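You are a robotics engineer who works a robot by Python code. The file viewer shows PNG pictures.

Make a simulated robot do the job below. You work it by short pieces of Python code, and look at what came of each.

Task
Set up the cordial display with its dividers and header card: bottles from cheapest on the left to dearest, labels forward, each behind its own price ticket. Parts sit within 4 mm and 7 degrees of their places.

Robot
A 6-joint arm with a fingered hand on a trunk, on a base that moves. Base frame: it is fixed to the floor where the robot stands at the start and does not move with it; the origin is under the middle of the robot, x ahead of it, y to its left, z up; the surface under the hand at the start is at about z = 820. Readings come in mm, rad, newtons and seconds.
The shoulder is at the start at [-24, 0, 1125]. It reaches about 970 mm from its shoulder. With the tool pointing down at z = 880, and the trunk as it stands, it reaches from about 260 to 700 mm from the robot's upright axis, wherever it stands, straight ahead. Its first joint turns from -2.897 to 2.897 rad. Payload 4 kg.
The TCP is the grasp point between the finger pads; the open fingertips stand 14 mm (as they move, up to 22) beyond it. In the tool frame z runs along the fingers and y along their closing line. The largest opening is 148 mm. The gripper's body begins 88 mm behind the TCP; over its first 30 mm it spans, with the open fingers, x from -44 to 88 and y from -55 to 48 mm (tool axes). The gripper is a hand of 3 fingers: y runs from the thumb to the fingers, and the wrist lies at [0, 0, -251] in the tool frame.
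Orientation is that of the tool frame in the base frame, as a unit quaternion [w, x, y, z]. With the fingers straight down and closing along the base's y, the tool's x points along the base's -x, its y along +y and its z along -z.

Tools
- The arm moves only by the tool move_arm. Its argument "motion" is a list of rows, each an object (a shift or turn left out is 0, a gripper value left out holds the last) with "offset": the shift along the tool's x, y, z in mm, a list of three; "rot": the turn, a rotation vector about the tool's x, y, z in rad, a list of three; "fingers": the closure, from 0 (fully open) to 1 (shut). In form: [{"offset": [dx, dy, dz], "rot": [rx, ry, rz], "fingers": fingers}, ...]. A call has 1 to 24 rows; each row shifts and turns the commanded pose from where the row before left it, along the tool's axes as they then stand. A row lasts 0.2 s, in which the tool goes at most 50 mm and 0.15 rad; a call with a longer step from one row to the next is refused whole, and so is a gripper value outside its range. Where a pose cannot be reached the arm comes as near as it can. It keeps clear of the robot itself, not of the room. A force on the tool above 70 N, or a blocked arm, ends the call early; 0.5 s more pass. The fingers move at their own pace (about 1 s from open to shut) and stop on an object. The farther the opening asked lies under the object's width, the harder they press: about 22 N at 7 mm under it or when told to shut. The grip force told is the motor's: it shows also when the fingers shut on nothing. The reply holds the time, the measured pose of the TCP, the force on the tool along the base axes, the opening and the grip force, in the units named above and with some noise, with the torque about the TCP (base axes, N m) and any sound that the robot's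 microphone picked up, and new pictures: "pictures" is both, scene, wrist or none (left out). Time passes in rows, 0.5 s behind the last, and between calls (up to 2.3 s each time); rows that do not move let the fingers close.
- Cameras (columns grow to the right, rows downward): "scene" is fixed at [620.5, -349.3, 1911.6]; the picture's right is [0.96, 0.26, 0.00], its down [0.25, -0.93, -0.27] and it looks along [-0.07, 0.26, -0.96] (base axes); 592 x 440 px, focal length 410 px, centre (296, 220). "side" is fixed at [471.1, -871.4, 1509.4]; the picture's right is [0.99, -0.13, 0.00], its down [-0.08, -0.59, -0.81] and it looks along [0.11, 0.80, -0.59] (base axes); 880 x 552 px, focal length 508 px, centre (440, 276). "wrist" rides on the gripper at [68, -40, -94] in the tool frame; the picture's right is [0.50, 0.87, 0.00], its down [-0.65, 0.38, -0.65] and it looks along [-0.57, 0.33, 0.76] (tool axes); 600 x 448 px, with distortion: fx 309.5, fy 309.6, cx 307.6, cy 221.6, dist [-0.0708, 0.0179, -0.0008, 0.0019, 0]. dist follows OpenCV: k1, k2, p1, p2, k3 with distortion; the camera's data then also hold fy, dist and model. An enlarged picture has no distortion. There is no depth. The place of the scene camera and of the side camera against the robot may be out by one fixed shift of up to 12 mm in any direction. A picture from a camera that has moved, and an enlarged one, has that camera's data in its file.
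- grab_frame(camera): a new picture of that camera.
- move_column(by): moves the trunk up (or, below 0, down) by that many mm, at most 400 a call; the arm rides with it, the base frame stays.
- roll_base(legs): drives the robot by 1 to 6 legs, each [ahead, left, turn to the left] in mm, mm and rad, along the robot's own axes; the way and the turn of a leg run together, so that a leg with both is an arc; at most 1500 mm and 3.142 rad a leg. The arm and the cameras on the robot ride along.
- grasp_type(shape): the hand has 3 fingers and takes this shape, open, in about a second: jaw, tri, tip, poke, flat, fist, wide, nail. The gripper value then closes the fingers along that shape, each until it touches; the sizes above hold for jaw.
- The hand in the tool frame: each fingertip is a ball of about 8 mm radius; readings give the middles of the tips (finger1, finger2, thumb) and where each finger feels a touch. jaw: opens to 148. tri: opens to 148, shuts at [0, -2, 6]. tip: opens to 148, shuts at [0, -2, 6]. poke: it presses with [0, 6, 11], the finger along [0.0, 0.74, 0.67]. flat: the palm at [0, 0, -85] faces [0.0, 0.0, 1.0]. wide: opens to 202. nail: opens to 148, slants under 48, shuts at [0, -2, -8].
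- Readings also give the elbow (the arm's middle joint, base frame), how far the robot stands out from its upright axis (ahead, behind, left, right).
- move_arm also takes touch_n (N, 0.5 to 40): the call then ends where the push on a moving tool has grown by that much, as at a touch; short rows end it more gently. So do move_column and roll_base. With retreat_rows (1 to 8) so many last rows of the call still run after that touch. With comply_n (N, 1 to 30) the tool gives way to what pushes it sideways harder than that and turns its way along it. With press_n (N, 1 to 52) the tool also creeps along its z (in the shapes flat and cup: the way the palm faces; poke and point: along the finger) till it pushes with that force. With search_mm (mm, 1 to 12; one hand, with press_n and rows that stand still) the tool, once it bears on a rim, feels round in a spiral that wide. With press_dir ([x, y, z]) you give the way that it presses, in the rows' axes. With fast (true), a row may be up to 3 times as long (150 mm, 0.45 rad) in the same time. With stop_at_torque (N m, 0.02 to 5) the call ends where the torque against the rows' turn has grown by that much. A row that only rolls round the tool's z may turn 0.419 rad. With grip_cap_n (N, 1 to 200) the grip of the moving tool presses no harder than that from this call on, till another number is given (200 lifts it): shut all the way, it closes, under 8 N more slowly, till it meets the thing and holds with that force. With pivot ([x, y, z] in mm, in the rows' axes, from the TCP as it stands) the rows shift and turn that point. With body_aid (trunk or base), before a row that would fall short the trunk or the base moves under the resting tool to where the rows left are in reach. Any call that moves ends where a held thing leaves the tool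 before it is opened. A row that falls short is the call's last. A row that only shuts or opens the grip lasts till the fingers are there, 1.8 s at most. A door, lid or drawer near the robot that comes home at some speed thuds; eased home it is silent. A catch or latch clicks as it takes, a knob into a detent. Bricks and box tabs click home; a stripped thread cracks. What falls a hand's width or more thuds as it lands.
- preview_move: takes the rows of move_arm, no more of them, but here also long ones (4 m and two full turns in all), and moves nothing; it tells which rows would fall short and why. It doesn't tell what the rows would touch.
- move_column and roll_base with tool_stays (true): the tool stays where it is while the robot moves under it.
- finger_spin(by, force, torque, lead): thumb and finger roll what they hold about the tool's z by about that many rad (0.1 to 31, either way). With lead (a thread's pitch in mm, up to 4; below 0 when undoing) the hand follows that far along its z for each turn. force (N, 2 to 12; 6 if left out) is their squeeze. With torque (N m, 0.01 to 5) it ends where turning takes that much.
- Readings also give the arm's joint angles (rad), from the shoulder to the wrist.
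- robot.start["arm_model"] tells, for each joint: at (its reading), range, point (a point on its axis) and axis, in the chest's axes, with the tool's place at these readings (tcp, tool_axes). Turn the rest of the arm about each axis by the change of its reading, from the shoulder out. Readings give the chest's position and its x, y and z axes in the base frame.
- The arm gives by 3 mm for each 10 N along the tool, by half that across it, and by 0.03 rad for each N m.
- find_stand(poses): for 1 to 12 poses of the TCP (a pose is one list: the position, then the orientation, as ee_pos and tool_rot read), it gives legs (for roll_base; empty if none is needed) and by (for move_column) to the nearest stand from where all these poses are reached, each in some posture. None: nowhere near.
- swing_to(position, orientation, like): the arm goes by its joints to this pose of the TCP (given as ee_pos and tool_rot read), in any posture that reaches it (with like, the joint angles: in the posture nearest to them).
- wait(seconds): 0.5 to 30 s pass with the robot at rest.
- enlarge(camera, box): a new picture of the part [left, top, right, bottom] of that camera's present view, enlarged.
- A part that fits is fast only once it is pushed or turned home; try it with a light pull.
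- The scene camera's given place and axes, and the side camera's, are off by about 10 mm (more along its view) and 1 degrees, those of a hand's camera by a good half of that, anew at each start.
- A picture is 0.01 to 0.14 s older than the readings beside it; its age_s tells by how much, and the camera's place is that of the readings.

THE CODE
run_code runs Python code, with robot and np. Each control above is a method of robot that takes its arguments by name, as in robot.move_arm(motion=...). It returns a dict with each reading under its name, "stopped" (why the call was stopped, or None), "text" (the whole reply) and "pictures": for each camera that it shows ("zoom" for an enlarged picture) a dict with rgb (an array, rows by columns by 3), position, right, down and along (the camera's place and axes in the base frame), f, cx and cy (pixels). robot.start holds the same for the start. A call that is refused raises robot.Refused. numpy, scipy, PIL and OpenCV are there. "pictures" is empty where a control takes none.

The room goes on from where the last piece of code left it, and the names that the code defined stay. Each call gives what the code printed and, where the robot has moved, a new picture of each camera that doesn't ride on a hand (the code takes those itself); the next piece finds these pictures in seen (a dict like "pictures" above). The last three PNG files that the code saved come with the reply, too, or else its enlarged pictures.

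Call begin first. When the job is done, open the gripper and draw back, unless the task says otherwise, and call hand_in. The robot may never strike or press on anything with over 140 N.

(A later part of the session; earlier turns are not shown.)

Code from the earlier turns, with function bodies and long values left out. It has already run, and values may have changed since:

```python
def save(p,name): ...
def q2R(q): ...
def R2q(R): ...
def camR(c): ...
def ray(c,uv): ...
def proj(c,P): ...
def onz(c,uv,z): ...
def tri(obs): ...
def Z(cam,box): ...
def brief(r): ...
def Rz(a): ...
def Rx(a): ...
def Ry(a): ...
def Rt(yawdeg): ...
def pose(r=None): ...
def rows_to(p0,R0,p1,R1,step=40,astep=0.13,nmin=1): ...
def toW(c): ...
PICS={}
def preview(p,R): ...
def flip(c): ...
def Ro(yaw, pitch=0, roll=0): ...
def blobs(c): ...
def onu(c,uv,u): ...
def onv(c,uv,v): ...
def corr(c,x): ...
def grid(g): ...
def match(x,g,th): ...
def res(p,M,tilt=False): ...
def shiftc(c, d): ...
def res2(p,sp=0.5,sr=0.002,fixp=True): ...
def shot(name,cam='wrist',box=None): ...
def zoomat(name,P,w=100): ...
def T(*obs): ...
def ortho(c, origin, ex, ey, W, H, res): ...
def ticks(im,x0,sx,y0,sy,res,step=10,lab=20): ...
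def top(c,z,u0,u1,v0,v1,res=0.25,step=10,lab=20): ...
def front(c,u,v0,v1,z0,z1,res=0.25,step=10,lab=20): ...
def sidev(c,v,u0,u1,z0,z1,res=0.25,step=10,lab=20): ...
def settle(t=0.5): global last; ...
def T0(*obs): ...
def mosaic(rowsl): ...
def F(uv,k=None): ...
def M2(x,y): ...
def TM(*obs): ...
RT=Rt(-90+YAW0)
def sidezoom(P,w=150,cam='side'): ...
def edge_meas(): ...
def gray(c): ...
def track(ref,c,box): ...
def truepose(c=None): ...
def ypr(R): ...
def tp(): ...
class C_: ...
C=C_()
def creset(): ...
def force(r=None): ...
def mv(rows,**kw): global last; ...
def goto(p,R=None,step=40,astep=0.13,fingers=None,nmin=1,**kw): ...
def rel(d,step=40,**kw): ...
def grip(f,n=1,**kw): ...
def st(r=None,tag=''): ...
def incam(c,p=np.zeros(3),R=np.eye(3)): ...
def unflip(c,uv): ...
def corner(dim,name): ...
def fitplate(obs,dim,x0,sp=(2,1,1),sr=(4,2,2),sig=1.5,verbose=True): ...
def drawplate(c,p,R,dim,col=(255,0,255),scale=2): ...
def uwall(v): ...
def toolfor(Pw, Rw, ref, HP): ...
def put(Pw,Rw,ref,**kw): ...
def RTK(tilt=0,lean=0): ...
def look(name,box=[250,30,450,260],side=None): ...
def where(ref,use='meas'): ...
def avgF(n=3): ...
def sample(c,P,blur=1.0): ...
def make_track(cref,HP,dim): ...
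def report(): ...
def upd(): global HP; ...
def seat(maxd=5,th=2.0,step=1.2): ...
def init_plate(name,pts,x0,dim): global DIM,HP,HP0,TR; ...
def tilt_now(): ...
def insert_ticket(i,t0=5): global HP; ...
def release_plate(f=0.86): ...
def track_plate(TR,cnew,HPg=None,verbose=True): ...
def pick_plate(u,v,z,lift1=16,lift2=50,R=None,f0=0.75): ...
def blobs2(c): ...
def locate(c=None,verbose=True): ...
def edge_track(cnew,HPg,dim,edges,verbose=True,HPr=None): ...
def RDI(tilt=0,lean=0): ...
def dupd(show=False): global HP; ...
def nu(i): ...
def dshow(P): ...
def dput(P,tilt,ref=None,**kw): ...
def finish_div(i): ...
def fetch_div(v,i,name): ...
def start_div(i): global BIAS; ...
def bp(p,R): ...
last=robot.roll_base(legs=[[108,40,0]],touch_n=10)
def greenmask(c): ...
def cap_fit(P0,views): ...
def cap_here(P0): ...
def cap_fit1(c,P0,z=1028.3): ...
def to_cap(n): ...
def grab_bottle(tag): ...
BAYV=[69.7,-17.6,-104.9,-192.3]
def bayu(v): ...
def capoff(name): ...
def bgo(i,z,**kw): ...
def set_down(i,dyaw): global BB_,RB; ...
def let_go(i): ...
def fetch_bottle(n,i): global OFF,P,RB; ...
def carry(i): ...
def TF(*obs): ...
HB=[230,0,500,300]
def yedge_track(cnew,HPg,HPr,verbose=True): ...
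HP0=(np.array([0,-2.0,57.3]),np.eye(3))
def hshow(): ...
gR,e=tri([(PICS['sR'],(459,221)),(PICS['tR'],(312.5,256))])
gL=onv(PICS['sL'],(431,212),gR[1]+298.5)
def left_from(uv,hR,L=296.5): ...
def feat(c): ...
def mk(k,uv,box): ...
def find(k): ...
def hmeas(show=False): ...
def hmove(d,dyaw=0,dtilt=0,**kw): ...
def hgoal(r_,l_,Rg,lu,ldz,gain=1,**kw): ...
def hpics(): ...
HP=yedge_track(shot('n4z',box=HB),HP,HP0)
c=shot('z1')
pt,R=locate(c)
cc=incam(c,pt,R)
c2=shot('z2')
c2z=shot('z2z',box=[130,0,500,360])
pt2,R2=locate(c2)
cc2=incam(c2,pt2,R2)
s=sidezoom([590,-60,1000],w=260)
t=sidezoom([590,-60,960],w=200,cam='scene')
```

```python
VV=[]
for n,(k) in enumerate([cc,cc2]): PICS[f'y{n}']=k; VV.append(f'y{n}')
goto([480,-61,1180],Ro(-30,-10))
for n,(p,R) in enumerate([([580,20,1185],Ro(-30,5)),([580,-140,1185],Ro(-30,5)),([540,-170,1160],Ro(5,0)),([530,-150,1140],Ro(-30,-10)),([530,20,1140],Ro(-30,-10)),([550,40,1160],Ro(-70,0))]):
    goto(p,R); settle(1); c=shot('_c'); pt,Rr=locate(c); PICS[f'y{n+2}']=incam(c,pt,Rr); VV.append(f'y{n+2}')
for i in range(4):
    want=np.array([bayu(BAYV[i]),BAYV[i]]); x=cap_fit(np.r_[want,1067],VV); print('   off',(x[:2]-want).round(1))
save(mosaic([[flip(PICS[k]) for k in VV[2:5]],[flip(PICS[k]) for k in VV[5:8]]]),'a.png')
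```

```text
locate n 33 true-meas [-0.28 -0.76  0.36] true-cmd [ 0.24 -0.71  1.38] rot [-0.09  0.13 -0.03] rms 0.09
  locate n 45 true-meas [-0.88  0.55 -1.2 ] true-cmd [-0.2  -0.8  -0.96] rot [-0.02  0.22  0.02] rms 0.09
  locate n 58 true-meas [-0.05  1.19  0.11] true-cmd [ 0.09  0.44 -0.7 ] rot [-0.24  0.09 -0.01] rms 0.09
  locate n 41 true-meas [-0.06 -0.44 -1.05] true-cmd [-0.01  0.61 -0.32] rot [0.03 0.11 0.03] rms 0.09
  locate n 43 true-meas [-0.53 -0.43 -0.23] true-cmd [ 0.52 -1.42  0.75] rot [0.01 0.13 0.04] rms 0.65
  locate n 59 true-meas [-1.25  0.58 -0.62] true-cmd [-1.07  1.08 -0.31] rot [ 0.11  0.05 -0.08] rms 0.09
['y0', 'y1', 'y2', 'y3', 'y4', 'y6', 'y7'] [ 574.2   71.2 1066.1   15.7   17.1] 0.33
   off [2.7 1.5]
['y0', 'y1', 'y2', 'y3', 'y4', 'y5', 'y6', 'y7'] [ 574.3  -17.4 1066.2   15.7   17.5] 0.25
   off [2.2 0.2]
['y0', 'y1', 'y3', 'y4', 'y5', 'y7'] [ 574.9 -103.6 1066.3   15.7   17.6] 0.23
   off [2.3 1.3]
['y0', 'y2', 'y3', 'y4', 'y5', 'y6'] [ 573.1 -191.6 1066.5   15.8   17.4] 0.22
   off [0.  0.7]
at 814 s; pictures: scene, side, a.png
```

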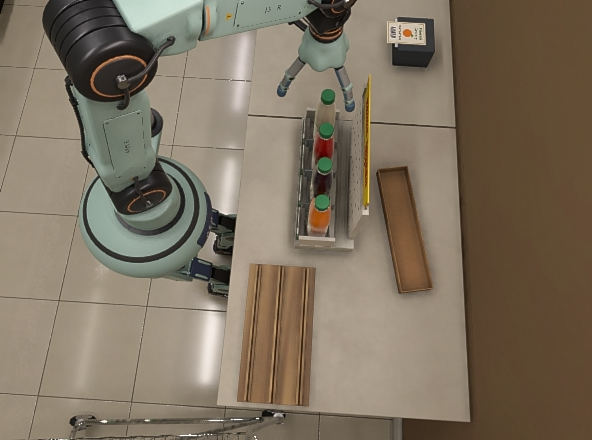

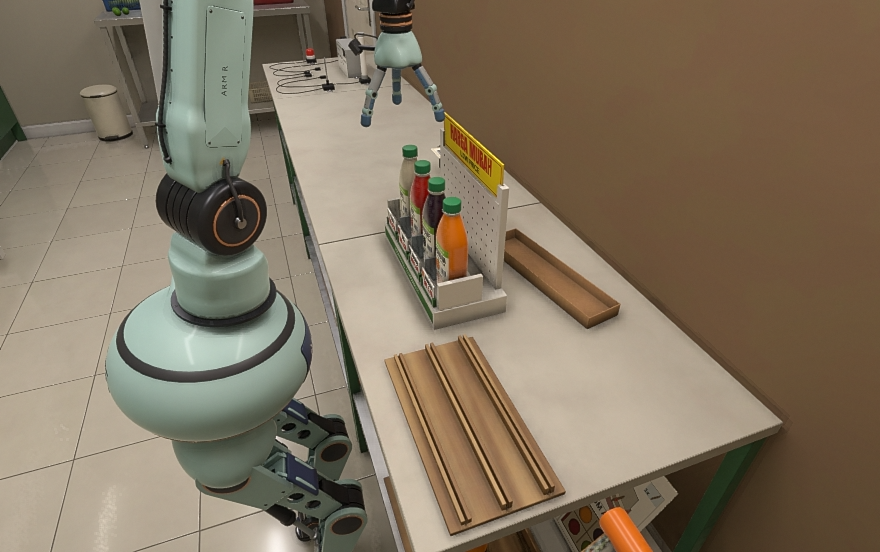

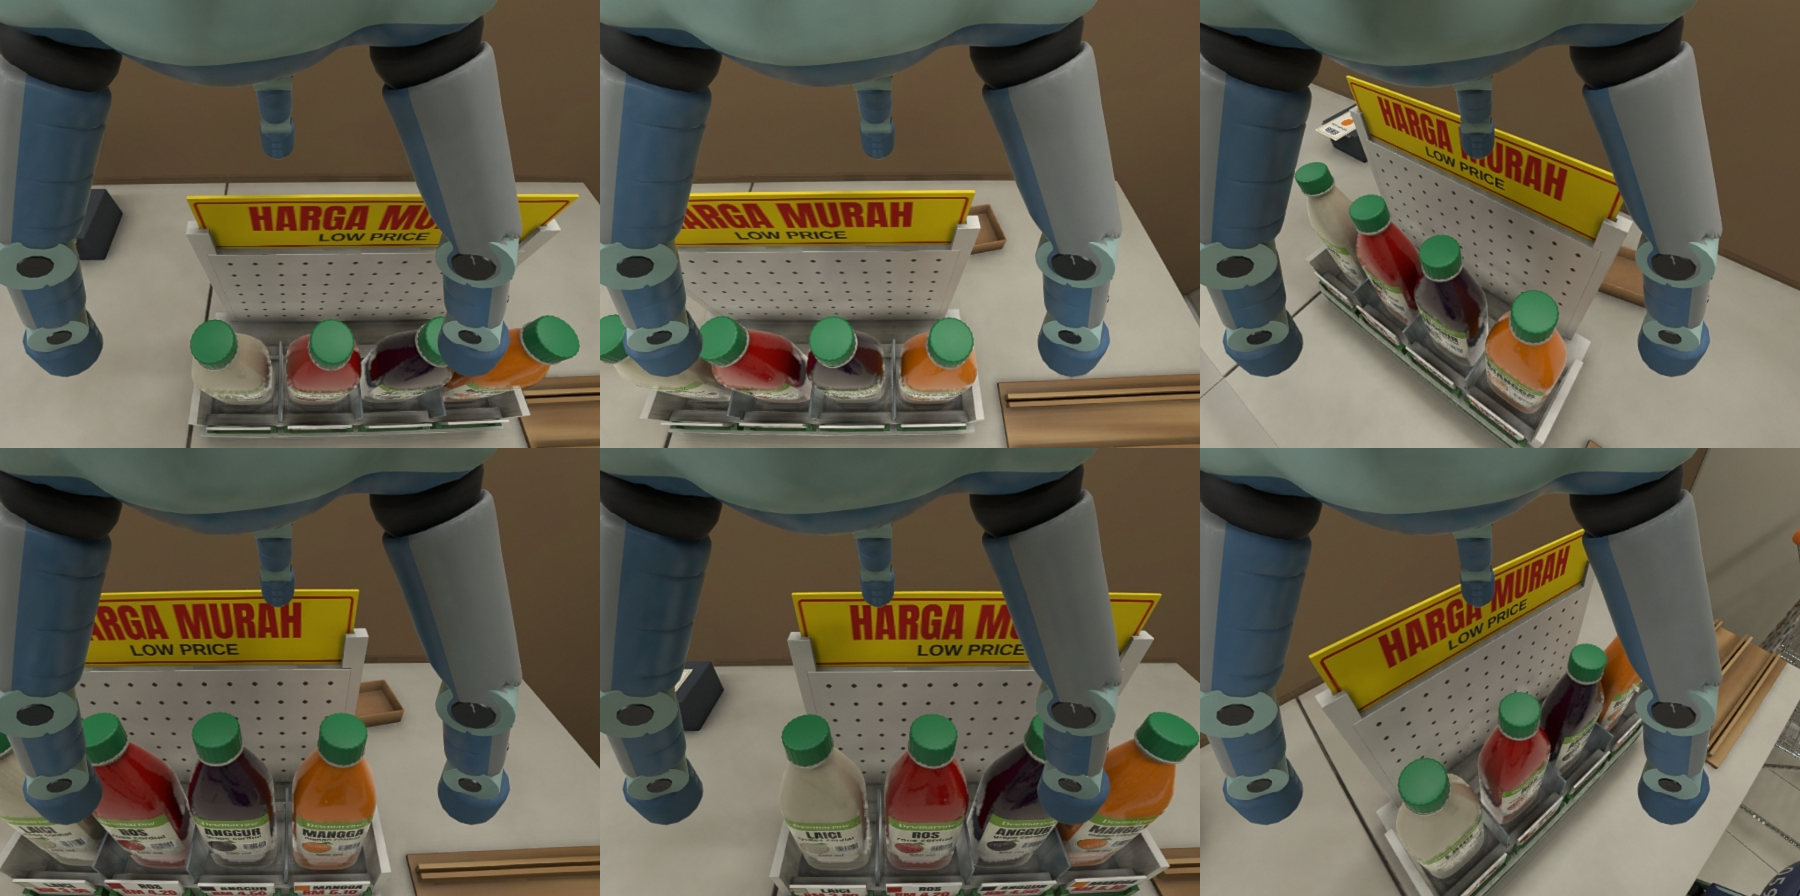

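```python
OFFS={0:np.array([2.7,1.5]),1:np.array([2.2,0.2]),2:np.array([2.3,1.3])}
def nudge(i):
    want=np.array([bayu(BAYV[i]),BAYV[i]]); cur=want+OFFS[i]
    goto([555,cur[1],1160],RT,fingers=0.66); settle(1); goto([cur[0],cur[1],1120],RT,step=15); es=[]
    for z in [1100,1088]:
        goto([cur[0],cur[1],z],RT,step=6); pt,R=locate(); es.append(pt-C.p)
    b=np.mean(es,0); b[2]=0
    goto(np.r_[cur,1063]-b,RT,step=4,touch_n=4); st(tag='at')
    if last['stopped']: return False
    mv([{"fingers":f} for f in [0.70,0.73,0.76,0.79,0.82,0.86,0.9,1.0]]+[{}]*2); st(tag='shut')
    p1,R=locate()
    rel([0,0,6],step=2); print(avgF())
    tgt=p1[:2]-OFFS[i]
    for k in range(3):
        pt,R=locate(); e=tgt-pt[:2]; print('  need',e.round(1))
        if np.linalg.norm(e)<0.6: break
        rel(np.r_[e*(1 if k==0 else 0.7),0],step=1.5); settle()
    for k in range(8):
        rel([0,0,-1.4]); Fn=avgF()
        if Fn[2]>-1.5: break
    pt,R=locate(); print('  moved',(pt[:2]-p1[:2]).round(1),Fn)
    mv([{"fingers":f} for f in [0.82,0.79,0.77,0.75,0.72,0.68]]+[{}]*2)
    rel([0,0,16],step=4,touch_n=4); rel([0,0,30],step=8); goto([555,cur[1],1160],RT,step=20); return True
def survey():
    VV=[]
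    for n,(p,R) in enumerate([([550,40,1165],Ro(-70,0)),([530,20,1140],Ro(-30,-10)),([570,20,1185],Ro(-30,5)),([570,-140,1185],Ro(-30,5)),([540,-170,1160],Ro(5,0)),([530,-150,1140],Ro(-30,-10)),([465,-61,1130],Ro(-30,-15))]):
        goto(p,R,fingers=0.0); settle(1); c=shot('_c'); pt,Rr=locate(c,verbose=False); PICS[f'y{n}']=incam(c,pt,Rr); VV.append(f'y{n}')
    for i in range(4):
        want=np.array([bayu(BAYV[i]),BAYV[i]]); x=cap_fit(np.r_[want,1066],VV); print('   off',(x[:2]-want).round(1)); OFFS[i]=x[:2]-want
print(nudge(0))
s=sidezoom([590,-20,1020],w=260); save(s,'a.png')
```

```text
locate n 32 true-meas [-0.37 -0.25 -0.57] true-cmd [-0.95  0.71 -0.49] rot [ 0.4   0.08 -0.06] rms 0.1
  locate n 32 true-meas [-0.34  0.14 -0.08] true-cmd [-0.86 -0.27 -0.79] rot [-0.    0.03 -0.03] rms 0.11
at p [ 574.7   71.  1062.9] cmd [ 575.1   71.  1063. ] ypr [-89.6   0.   -0. ] F [0.4 1.2 0.2] M [ 0.01 -0.01 -0.02] gap 49.6 g 0.2 
shut p [ 574.2   71.1 1063.1] cmd [ 575.1   71.  1063. ] ypr [-89.6   0.   -0. ] F [0.5 0.1 0.2] M [-0.05  0.01  0.  ] gap 37.9 g 16.1 
  locate n 27 true-meas [-0.23  0.19 -0.  ] true-cmd [-1.09  0.33  0.11] rot [ 0.    0.05 -0.05] rms 0.11
[ 0.1  0.1 -6.8]
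  locate n 28 true-meas [-0.85  0.26 -0.09] true-cmd [-0.86  0.52 -2.18] rot [ 0.01  0.05 -0.03] rms 0.1
  need [-2.9 -1.7]
  locate n 28 true-meas [-0.11 -1.55  1.58] true-cmd [ 0.01  0.28 -2.31] rot [ 0.01  0.04 -0.04] rms 0.11
  need [-0.9  0.2]
  locate n 24 true-meas [-0.43 -0.67  1.4 ] true-cmd [-0.56  0.27 -2.39] rot [ 0.03  0.04 -0.02] rms 0.11
  need [0.3 0.1]
  locate n 28 true-meas [-0.04 -0.39  0.61] true-cmd [-0.29  0.47  0.12] rot [ 0.04  0.   -0.05] rms 0.11
  moved [-2.7 -1.4] [ 0.5  0.3 -0.2]
True
at 839 s; pictures: scene, side, a.png
```

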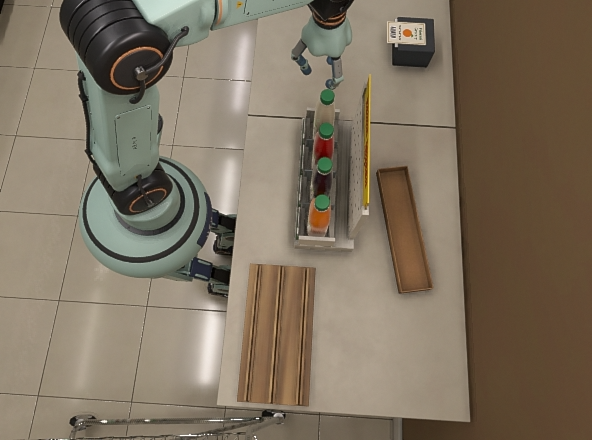

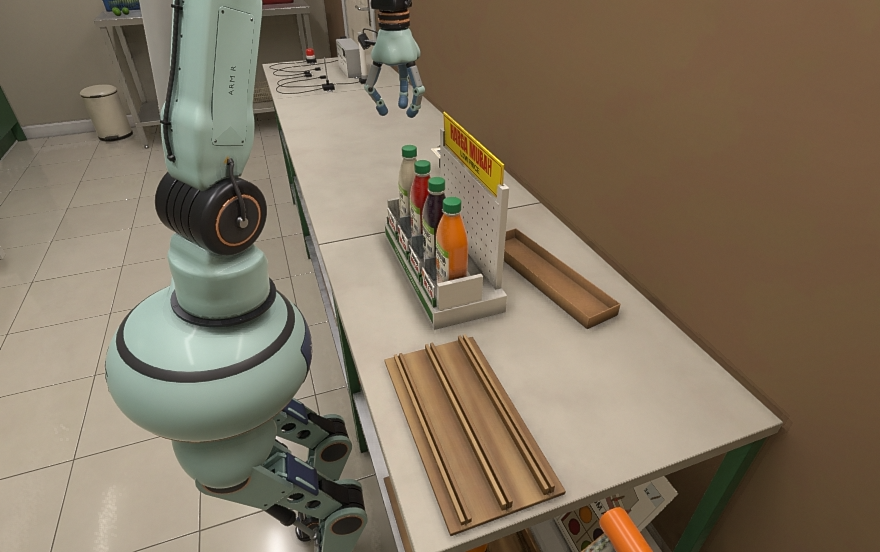

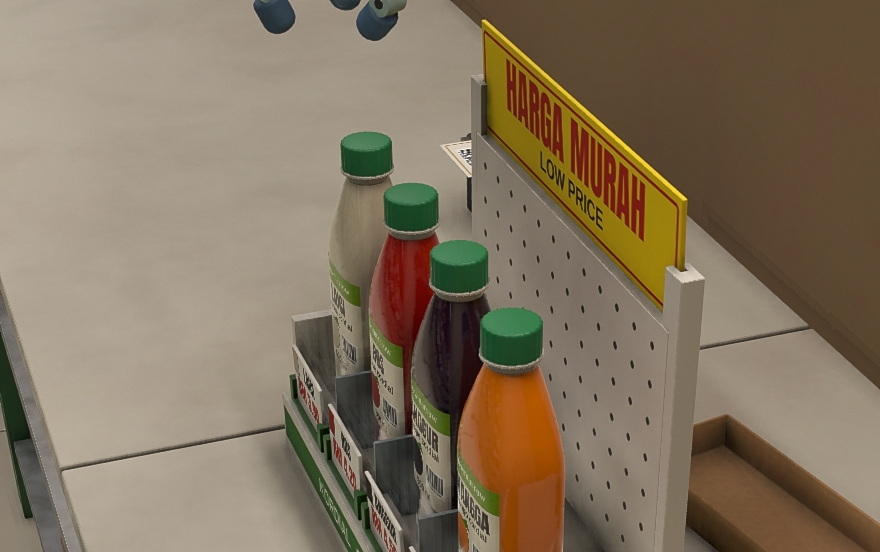

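```python
print(nudge(1)); print(nudge(2))
survey()
c=PICS['y6']; cz=shot('fz',box=[130,20,480,330])
save(mosaic([[flip(c),flip(cz)]]),'a.png')
```

```text
locate n 45 true-meas [-0.85  0.63  0.71] true-cmd [-1.13  1.63 -0.01] rot [ 0.08 -0.05  0.02] rms 0.19
  locate n 40 true-meas [-0.3  -0.44  0.45] true-cmd [-1.07  0.86 -0.09] rot [ 0.07 -0.04  0.01] rms 0.14
at p [ 576.6  -19.9 1062.1] cmd [ 575.4  -18.8 1062.9] ypr [-89.6   0.   -0. ] F [-0.1  0.1  0.1] M [ 0.01 -0.   -0.01] gap 51.6 g 0.0 
shut p [ 576.9  -19.6 1061.8] cmd [ 575.4  -18.8 1062.9] ypr [-89.6   0.   -0. ] F [ 0.4 -0.1  0.3] M [-0.01  0.01 -0.02] gap 35.6 g 15.8 
  locate n 34 true-meas [-2.44  0.94  1.35] true-cmd [-1.    0.11  0.23] rot [0.07 0.01 0.01] rms 0.16
[-0.   0.3 -6.5]
  locate n 32 true-meas [-0.3   1.08  1.59] true-cmd [-1.16  0.44 -2.13] rot [ 0.06 -0.01  0.01] rms 0.15
  need [-2.  -0.5]
  locate n 31 true-meas [0.08 0.67 1.45] true-cmd [-0.81 -0.02 -2.17] rot [ 0.05 -0.01  0.  ] rms 0.14
  need [-0.3  0.5]
  locate n 30 true-meas [-0.94  2.4   1.16] true-cmd [-0.84  0.16 -0.06] rot [ 0.09 -0.05  0.01] rms 0.15
  moved [-1.9 -0.5] [ 0.9 -0.5  0.2]
True
  locate n 37 true-meas [-0.29  0.99  0.37] true-cmd [-1.45  1.55  0.28] rot [0.3  0.03 0.  ] rms 0.12
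  locate n 36 true-meas [-1.13  1.46  0.6 ] true-cmd [-1.43  1.27 -0.4 ] rot [ 0.28  0.03 -0.02] rms 0.13
at p [ 576.2 -103.8 1062.3] cmd [ 576.3 -104.9 1062.9] ypr [-89.6   0.    0. ] F [ 0.1 -0.4 -0.7] M [-0.02  0.01 -0.02] gap 51.9 g 0.0 
shut p [ 575.9 -103.9 1062.2] cmd [ 576.3 -104.9 1062.9] ypr [-89.6   0.    0. ] F [-0.2  0.1  0.2] M [ 0.01 -0.    0.  ] gap 37.5 g 22.0 
  locate n 27 true-meas [-0.65  0.81  0.97] true-cmd [-1.09  1.84  0.23] rot [ 0.34  0.06 -0.01] rms 0.14
[-0.3 -0.  -6.2]
  locate n 27 true-meas [-1.83  2.03  1.01] true-cmd [-0.27  1.92 -2.14] rot [0.36 0.04 0.02] rms 0.14
  need [-3.1 -1.4]
  locate n 30 true-meas [-0.13  0.96  1.28] true-cmd [ 0.25  1.21 -2.06] rot [0.35 0.03 0.  ] rms 0.36
  need [-0.5  0.7]
  locate n 29 true-meas [-0.54  0.49 -0.32] true-cmd [-0.12  0.72 -2.06] rot [0.36 0.03 0.02] rms 0.4
  need [0.2 0.7]
  locate n 27 true-meas [-0.02  0.66  0.17] true-cmd [-0.19  0.7   1.23] rot [ 0.33 -0.01 -0.01] rms 0.14
  moved [-2.4 -1.5] [0.4 0.3 1.9]
True
['y0', 'y1', 'y2', 'y3', 'y4', 'y6'] [ 572.3   70.5 1066.1   15.8   16.9] 0.33
   off [0.8 0.8]
['y0', 'y1', 'y2', 'y3', 'y4', 'y5', 'y6'] [ 574.1  -18.3 1066.2   15.8   17.1] 0.22
   off [ 2.  -0.7]
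['y0', 'y3', 'y4', 'y5', 'y6'] [ 573.5 -105.1 1066.    15.8   17.3] 0.26
   off [ 1.  -0.2]
['y1', 'y2', 'y3', 'y4', 'y5', 'y6'] [ 573.3 -191.7 1066.3   15.8   17.3] 0.24
   off [0.2 0.6]
at 905 s; pictures: scene, side, a.png
```

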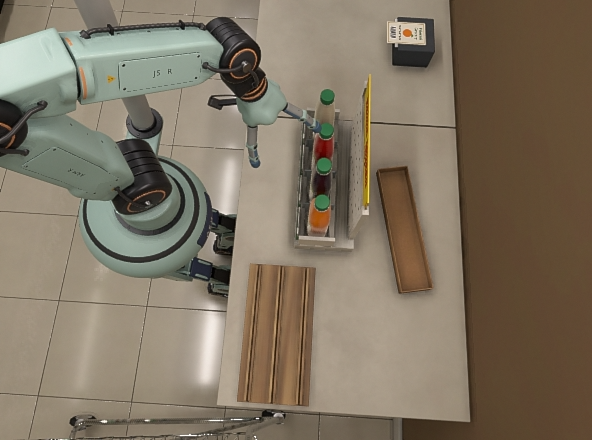

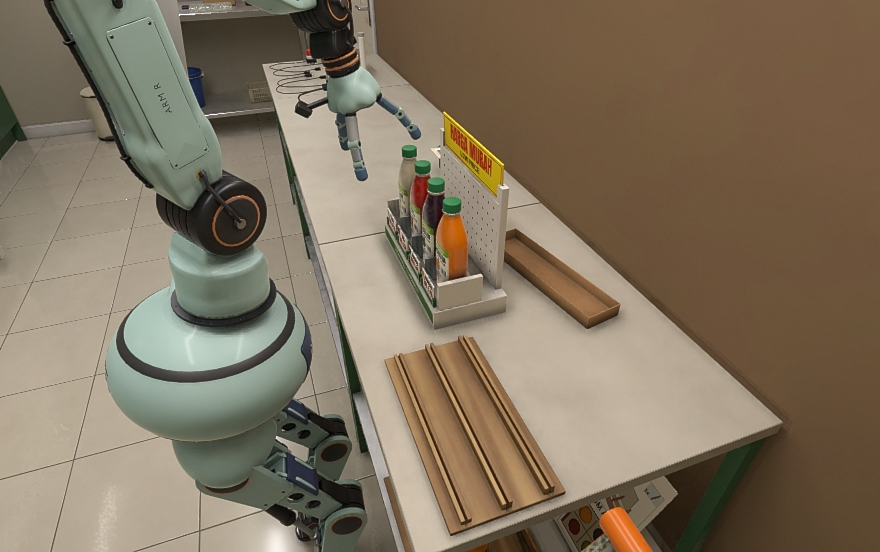

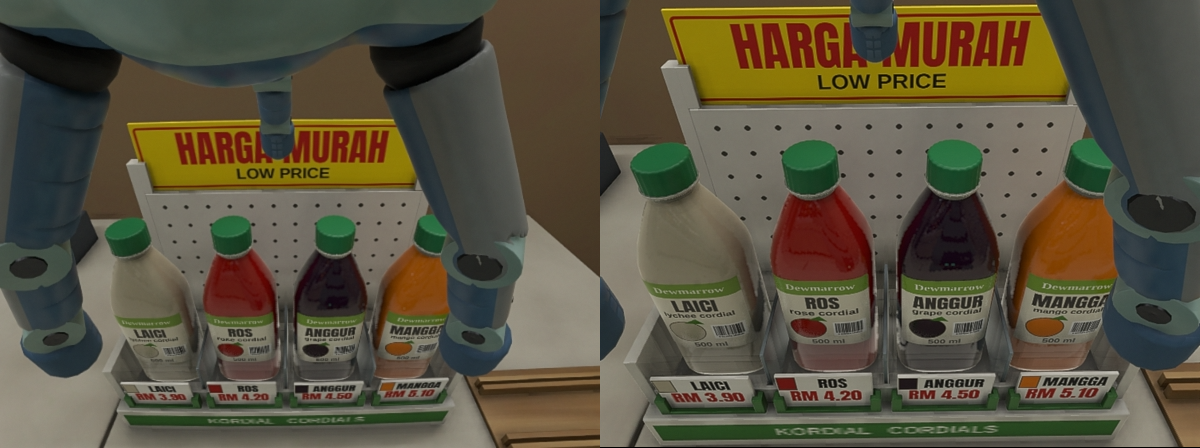

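```python
cz=incam(PICS['fz'],*PICS['y6']['tool'])
save(mosaic([[top(PICS['y1'],983,530,580,-240,120,0.25,5,20)],[top(PICS['y5'],983,530,580,-240,120,0.25,5,20)],[front(cz,524.3,-245,125,850,935,0.25,5,10)]]),'a.png')
goto([450,-100,1210],Rt(-30))
last=robot.roll_base(legs=[[-150,0,0]]); creset(); settle(2); st()
s=sidezoom([590,-60,980],w=290); t=sidezoom([590,-60,960],w=230,cam='scene')
save(mosaic([[s['rgb'],t['rgb']]]),'b.png')
```

```text
p [ 305.7  -97.  1210.3] cmd [ 304.5  -96.4 1208.9] ypr [-30.   0.  -0.] F [-0.1 -0.   0. ] M [ 0.02 -0.01 -0.03] gap 147.7 g 0.3
at 910 s; pictures: scene, side, a.png, b.png
```

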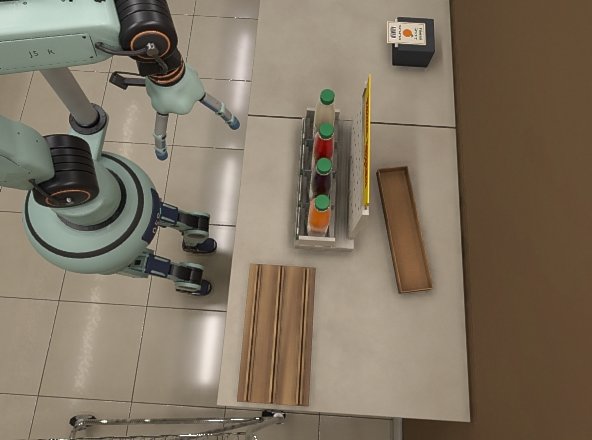

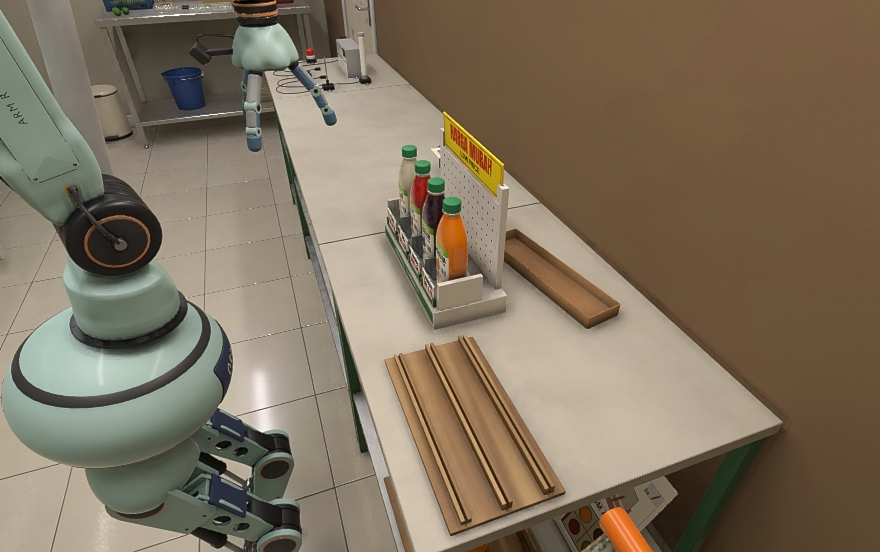

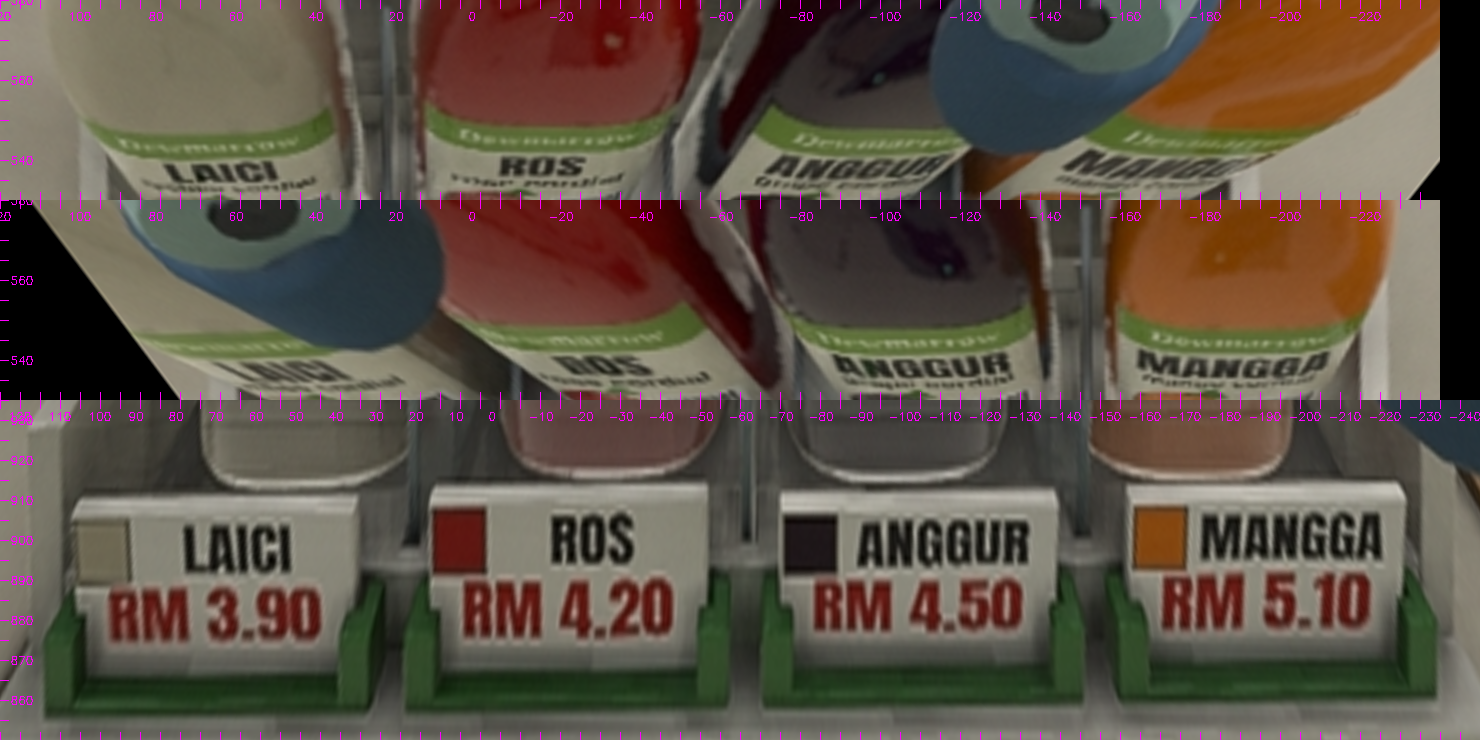

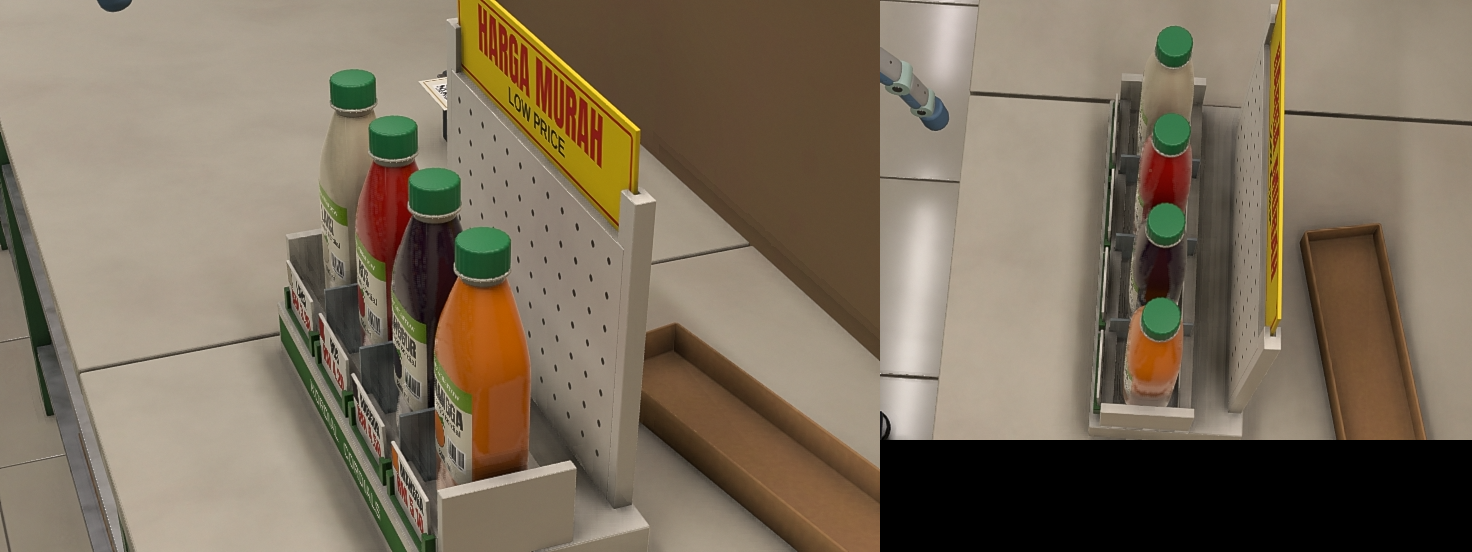

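Request:
hand_in()

```text
Handed in.
```

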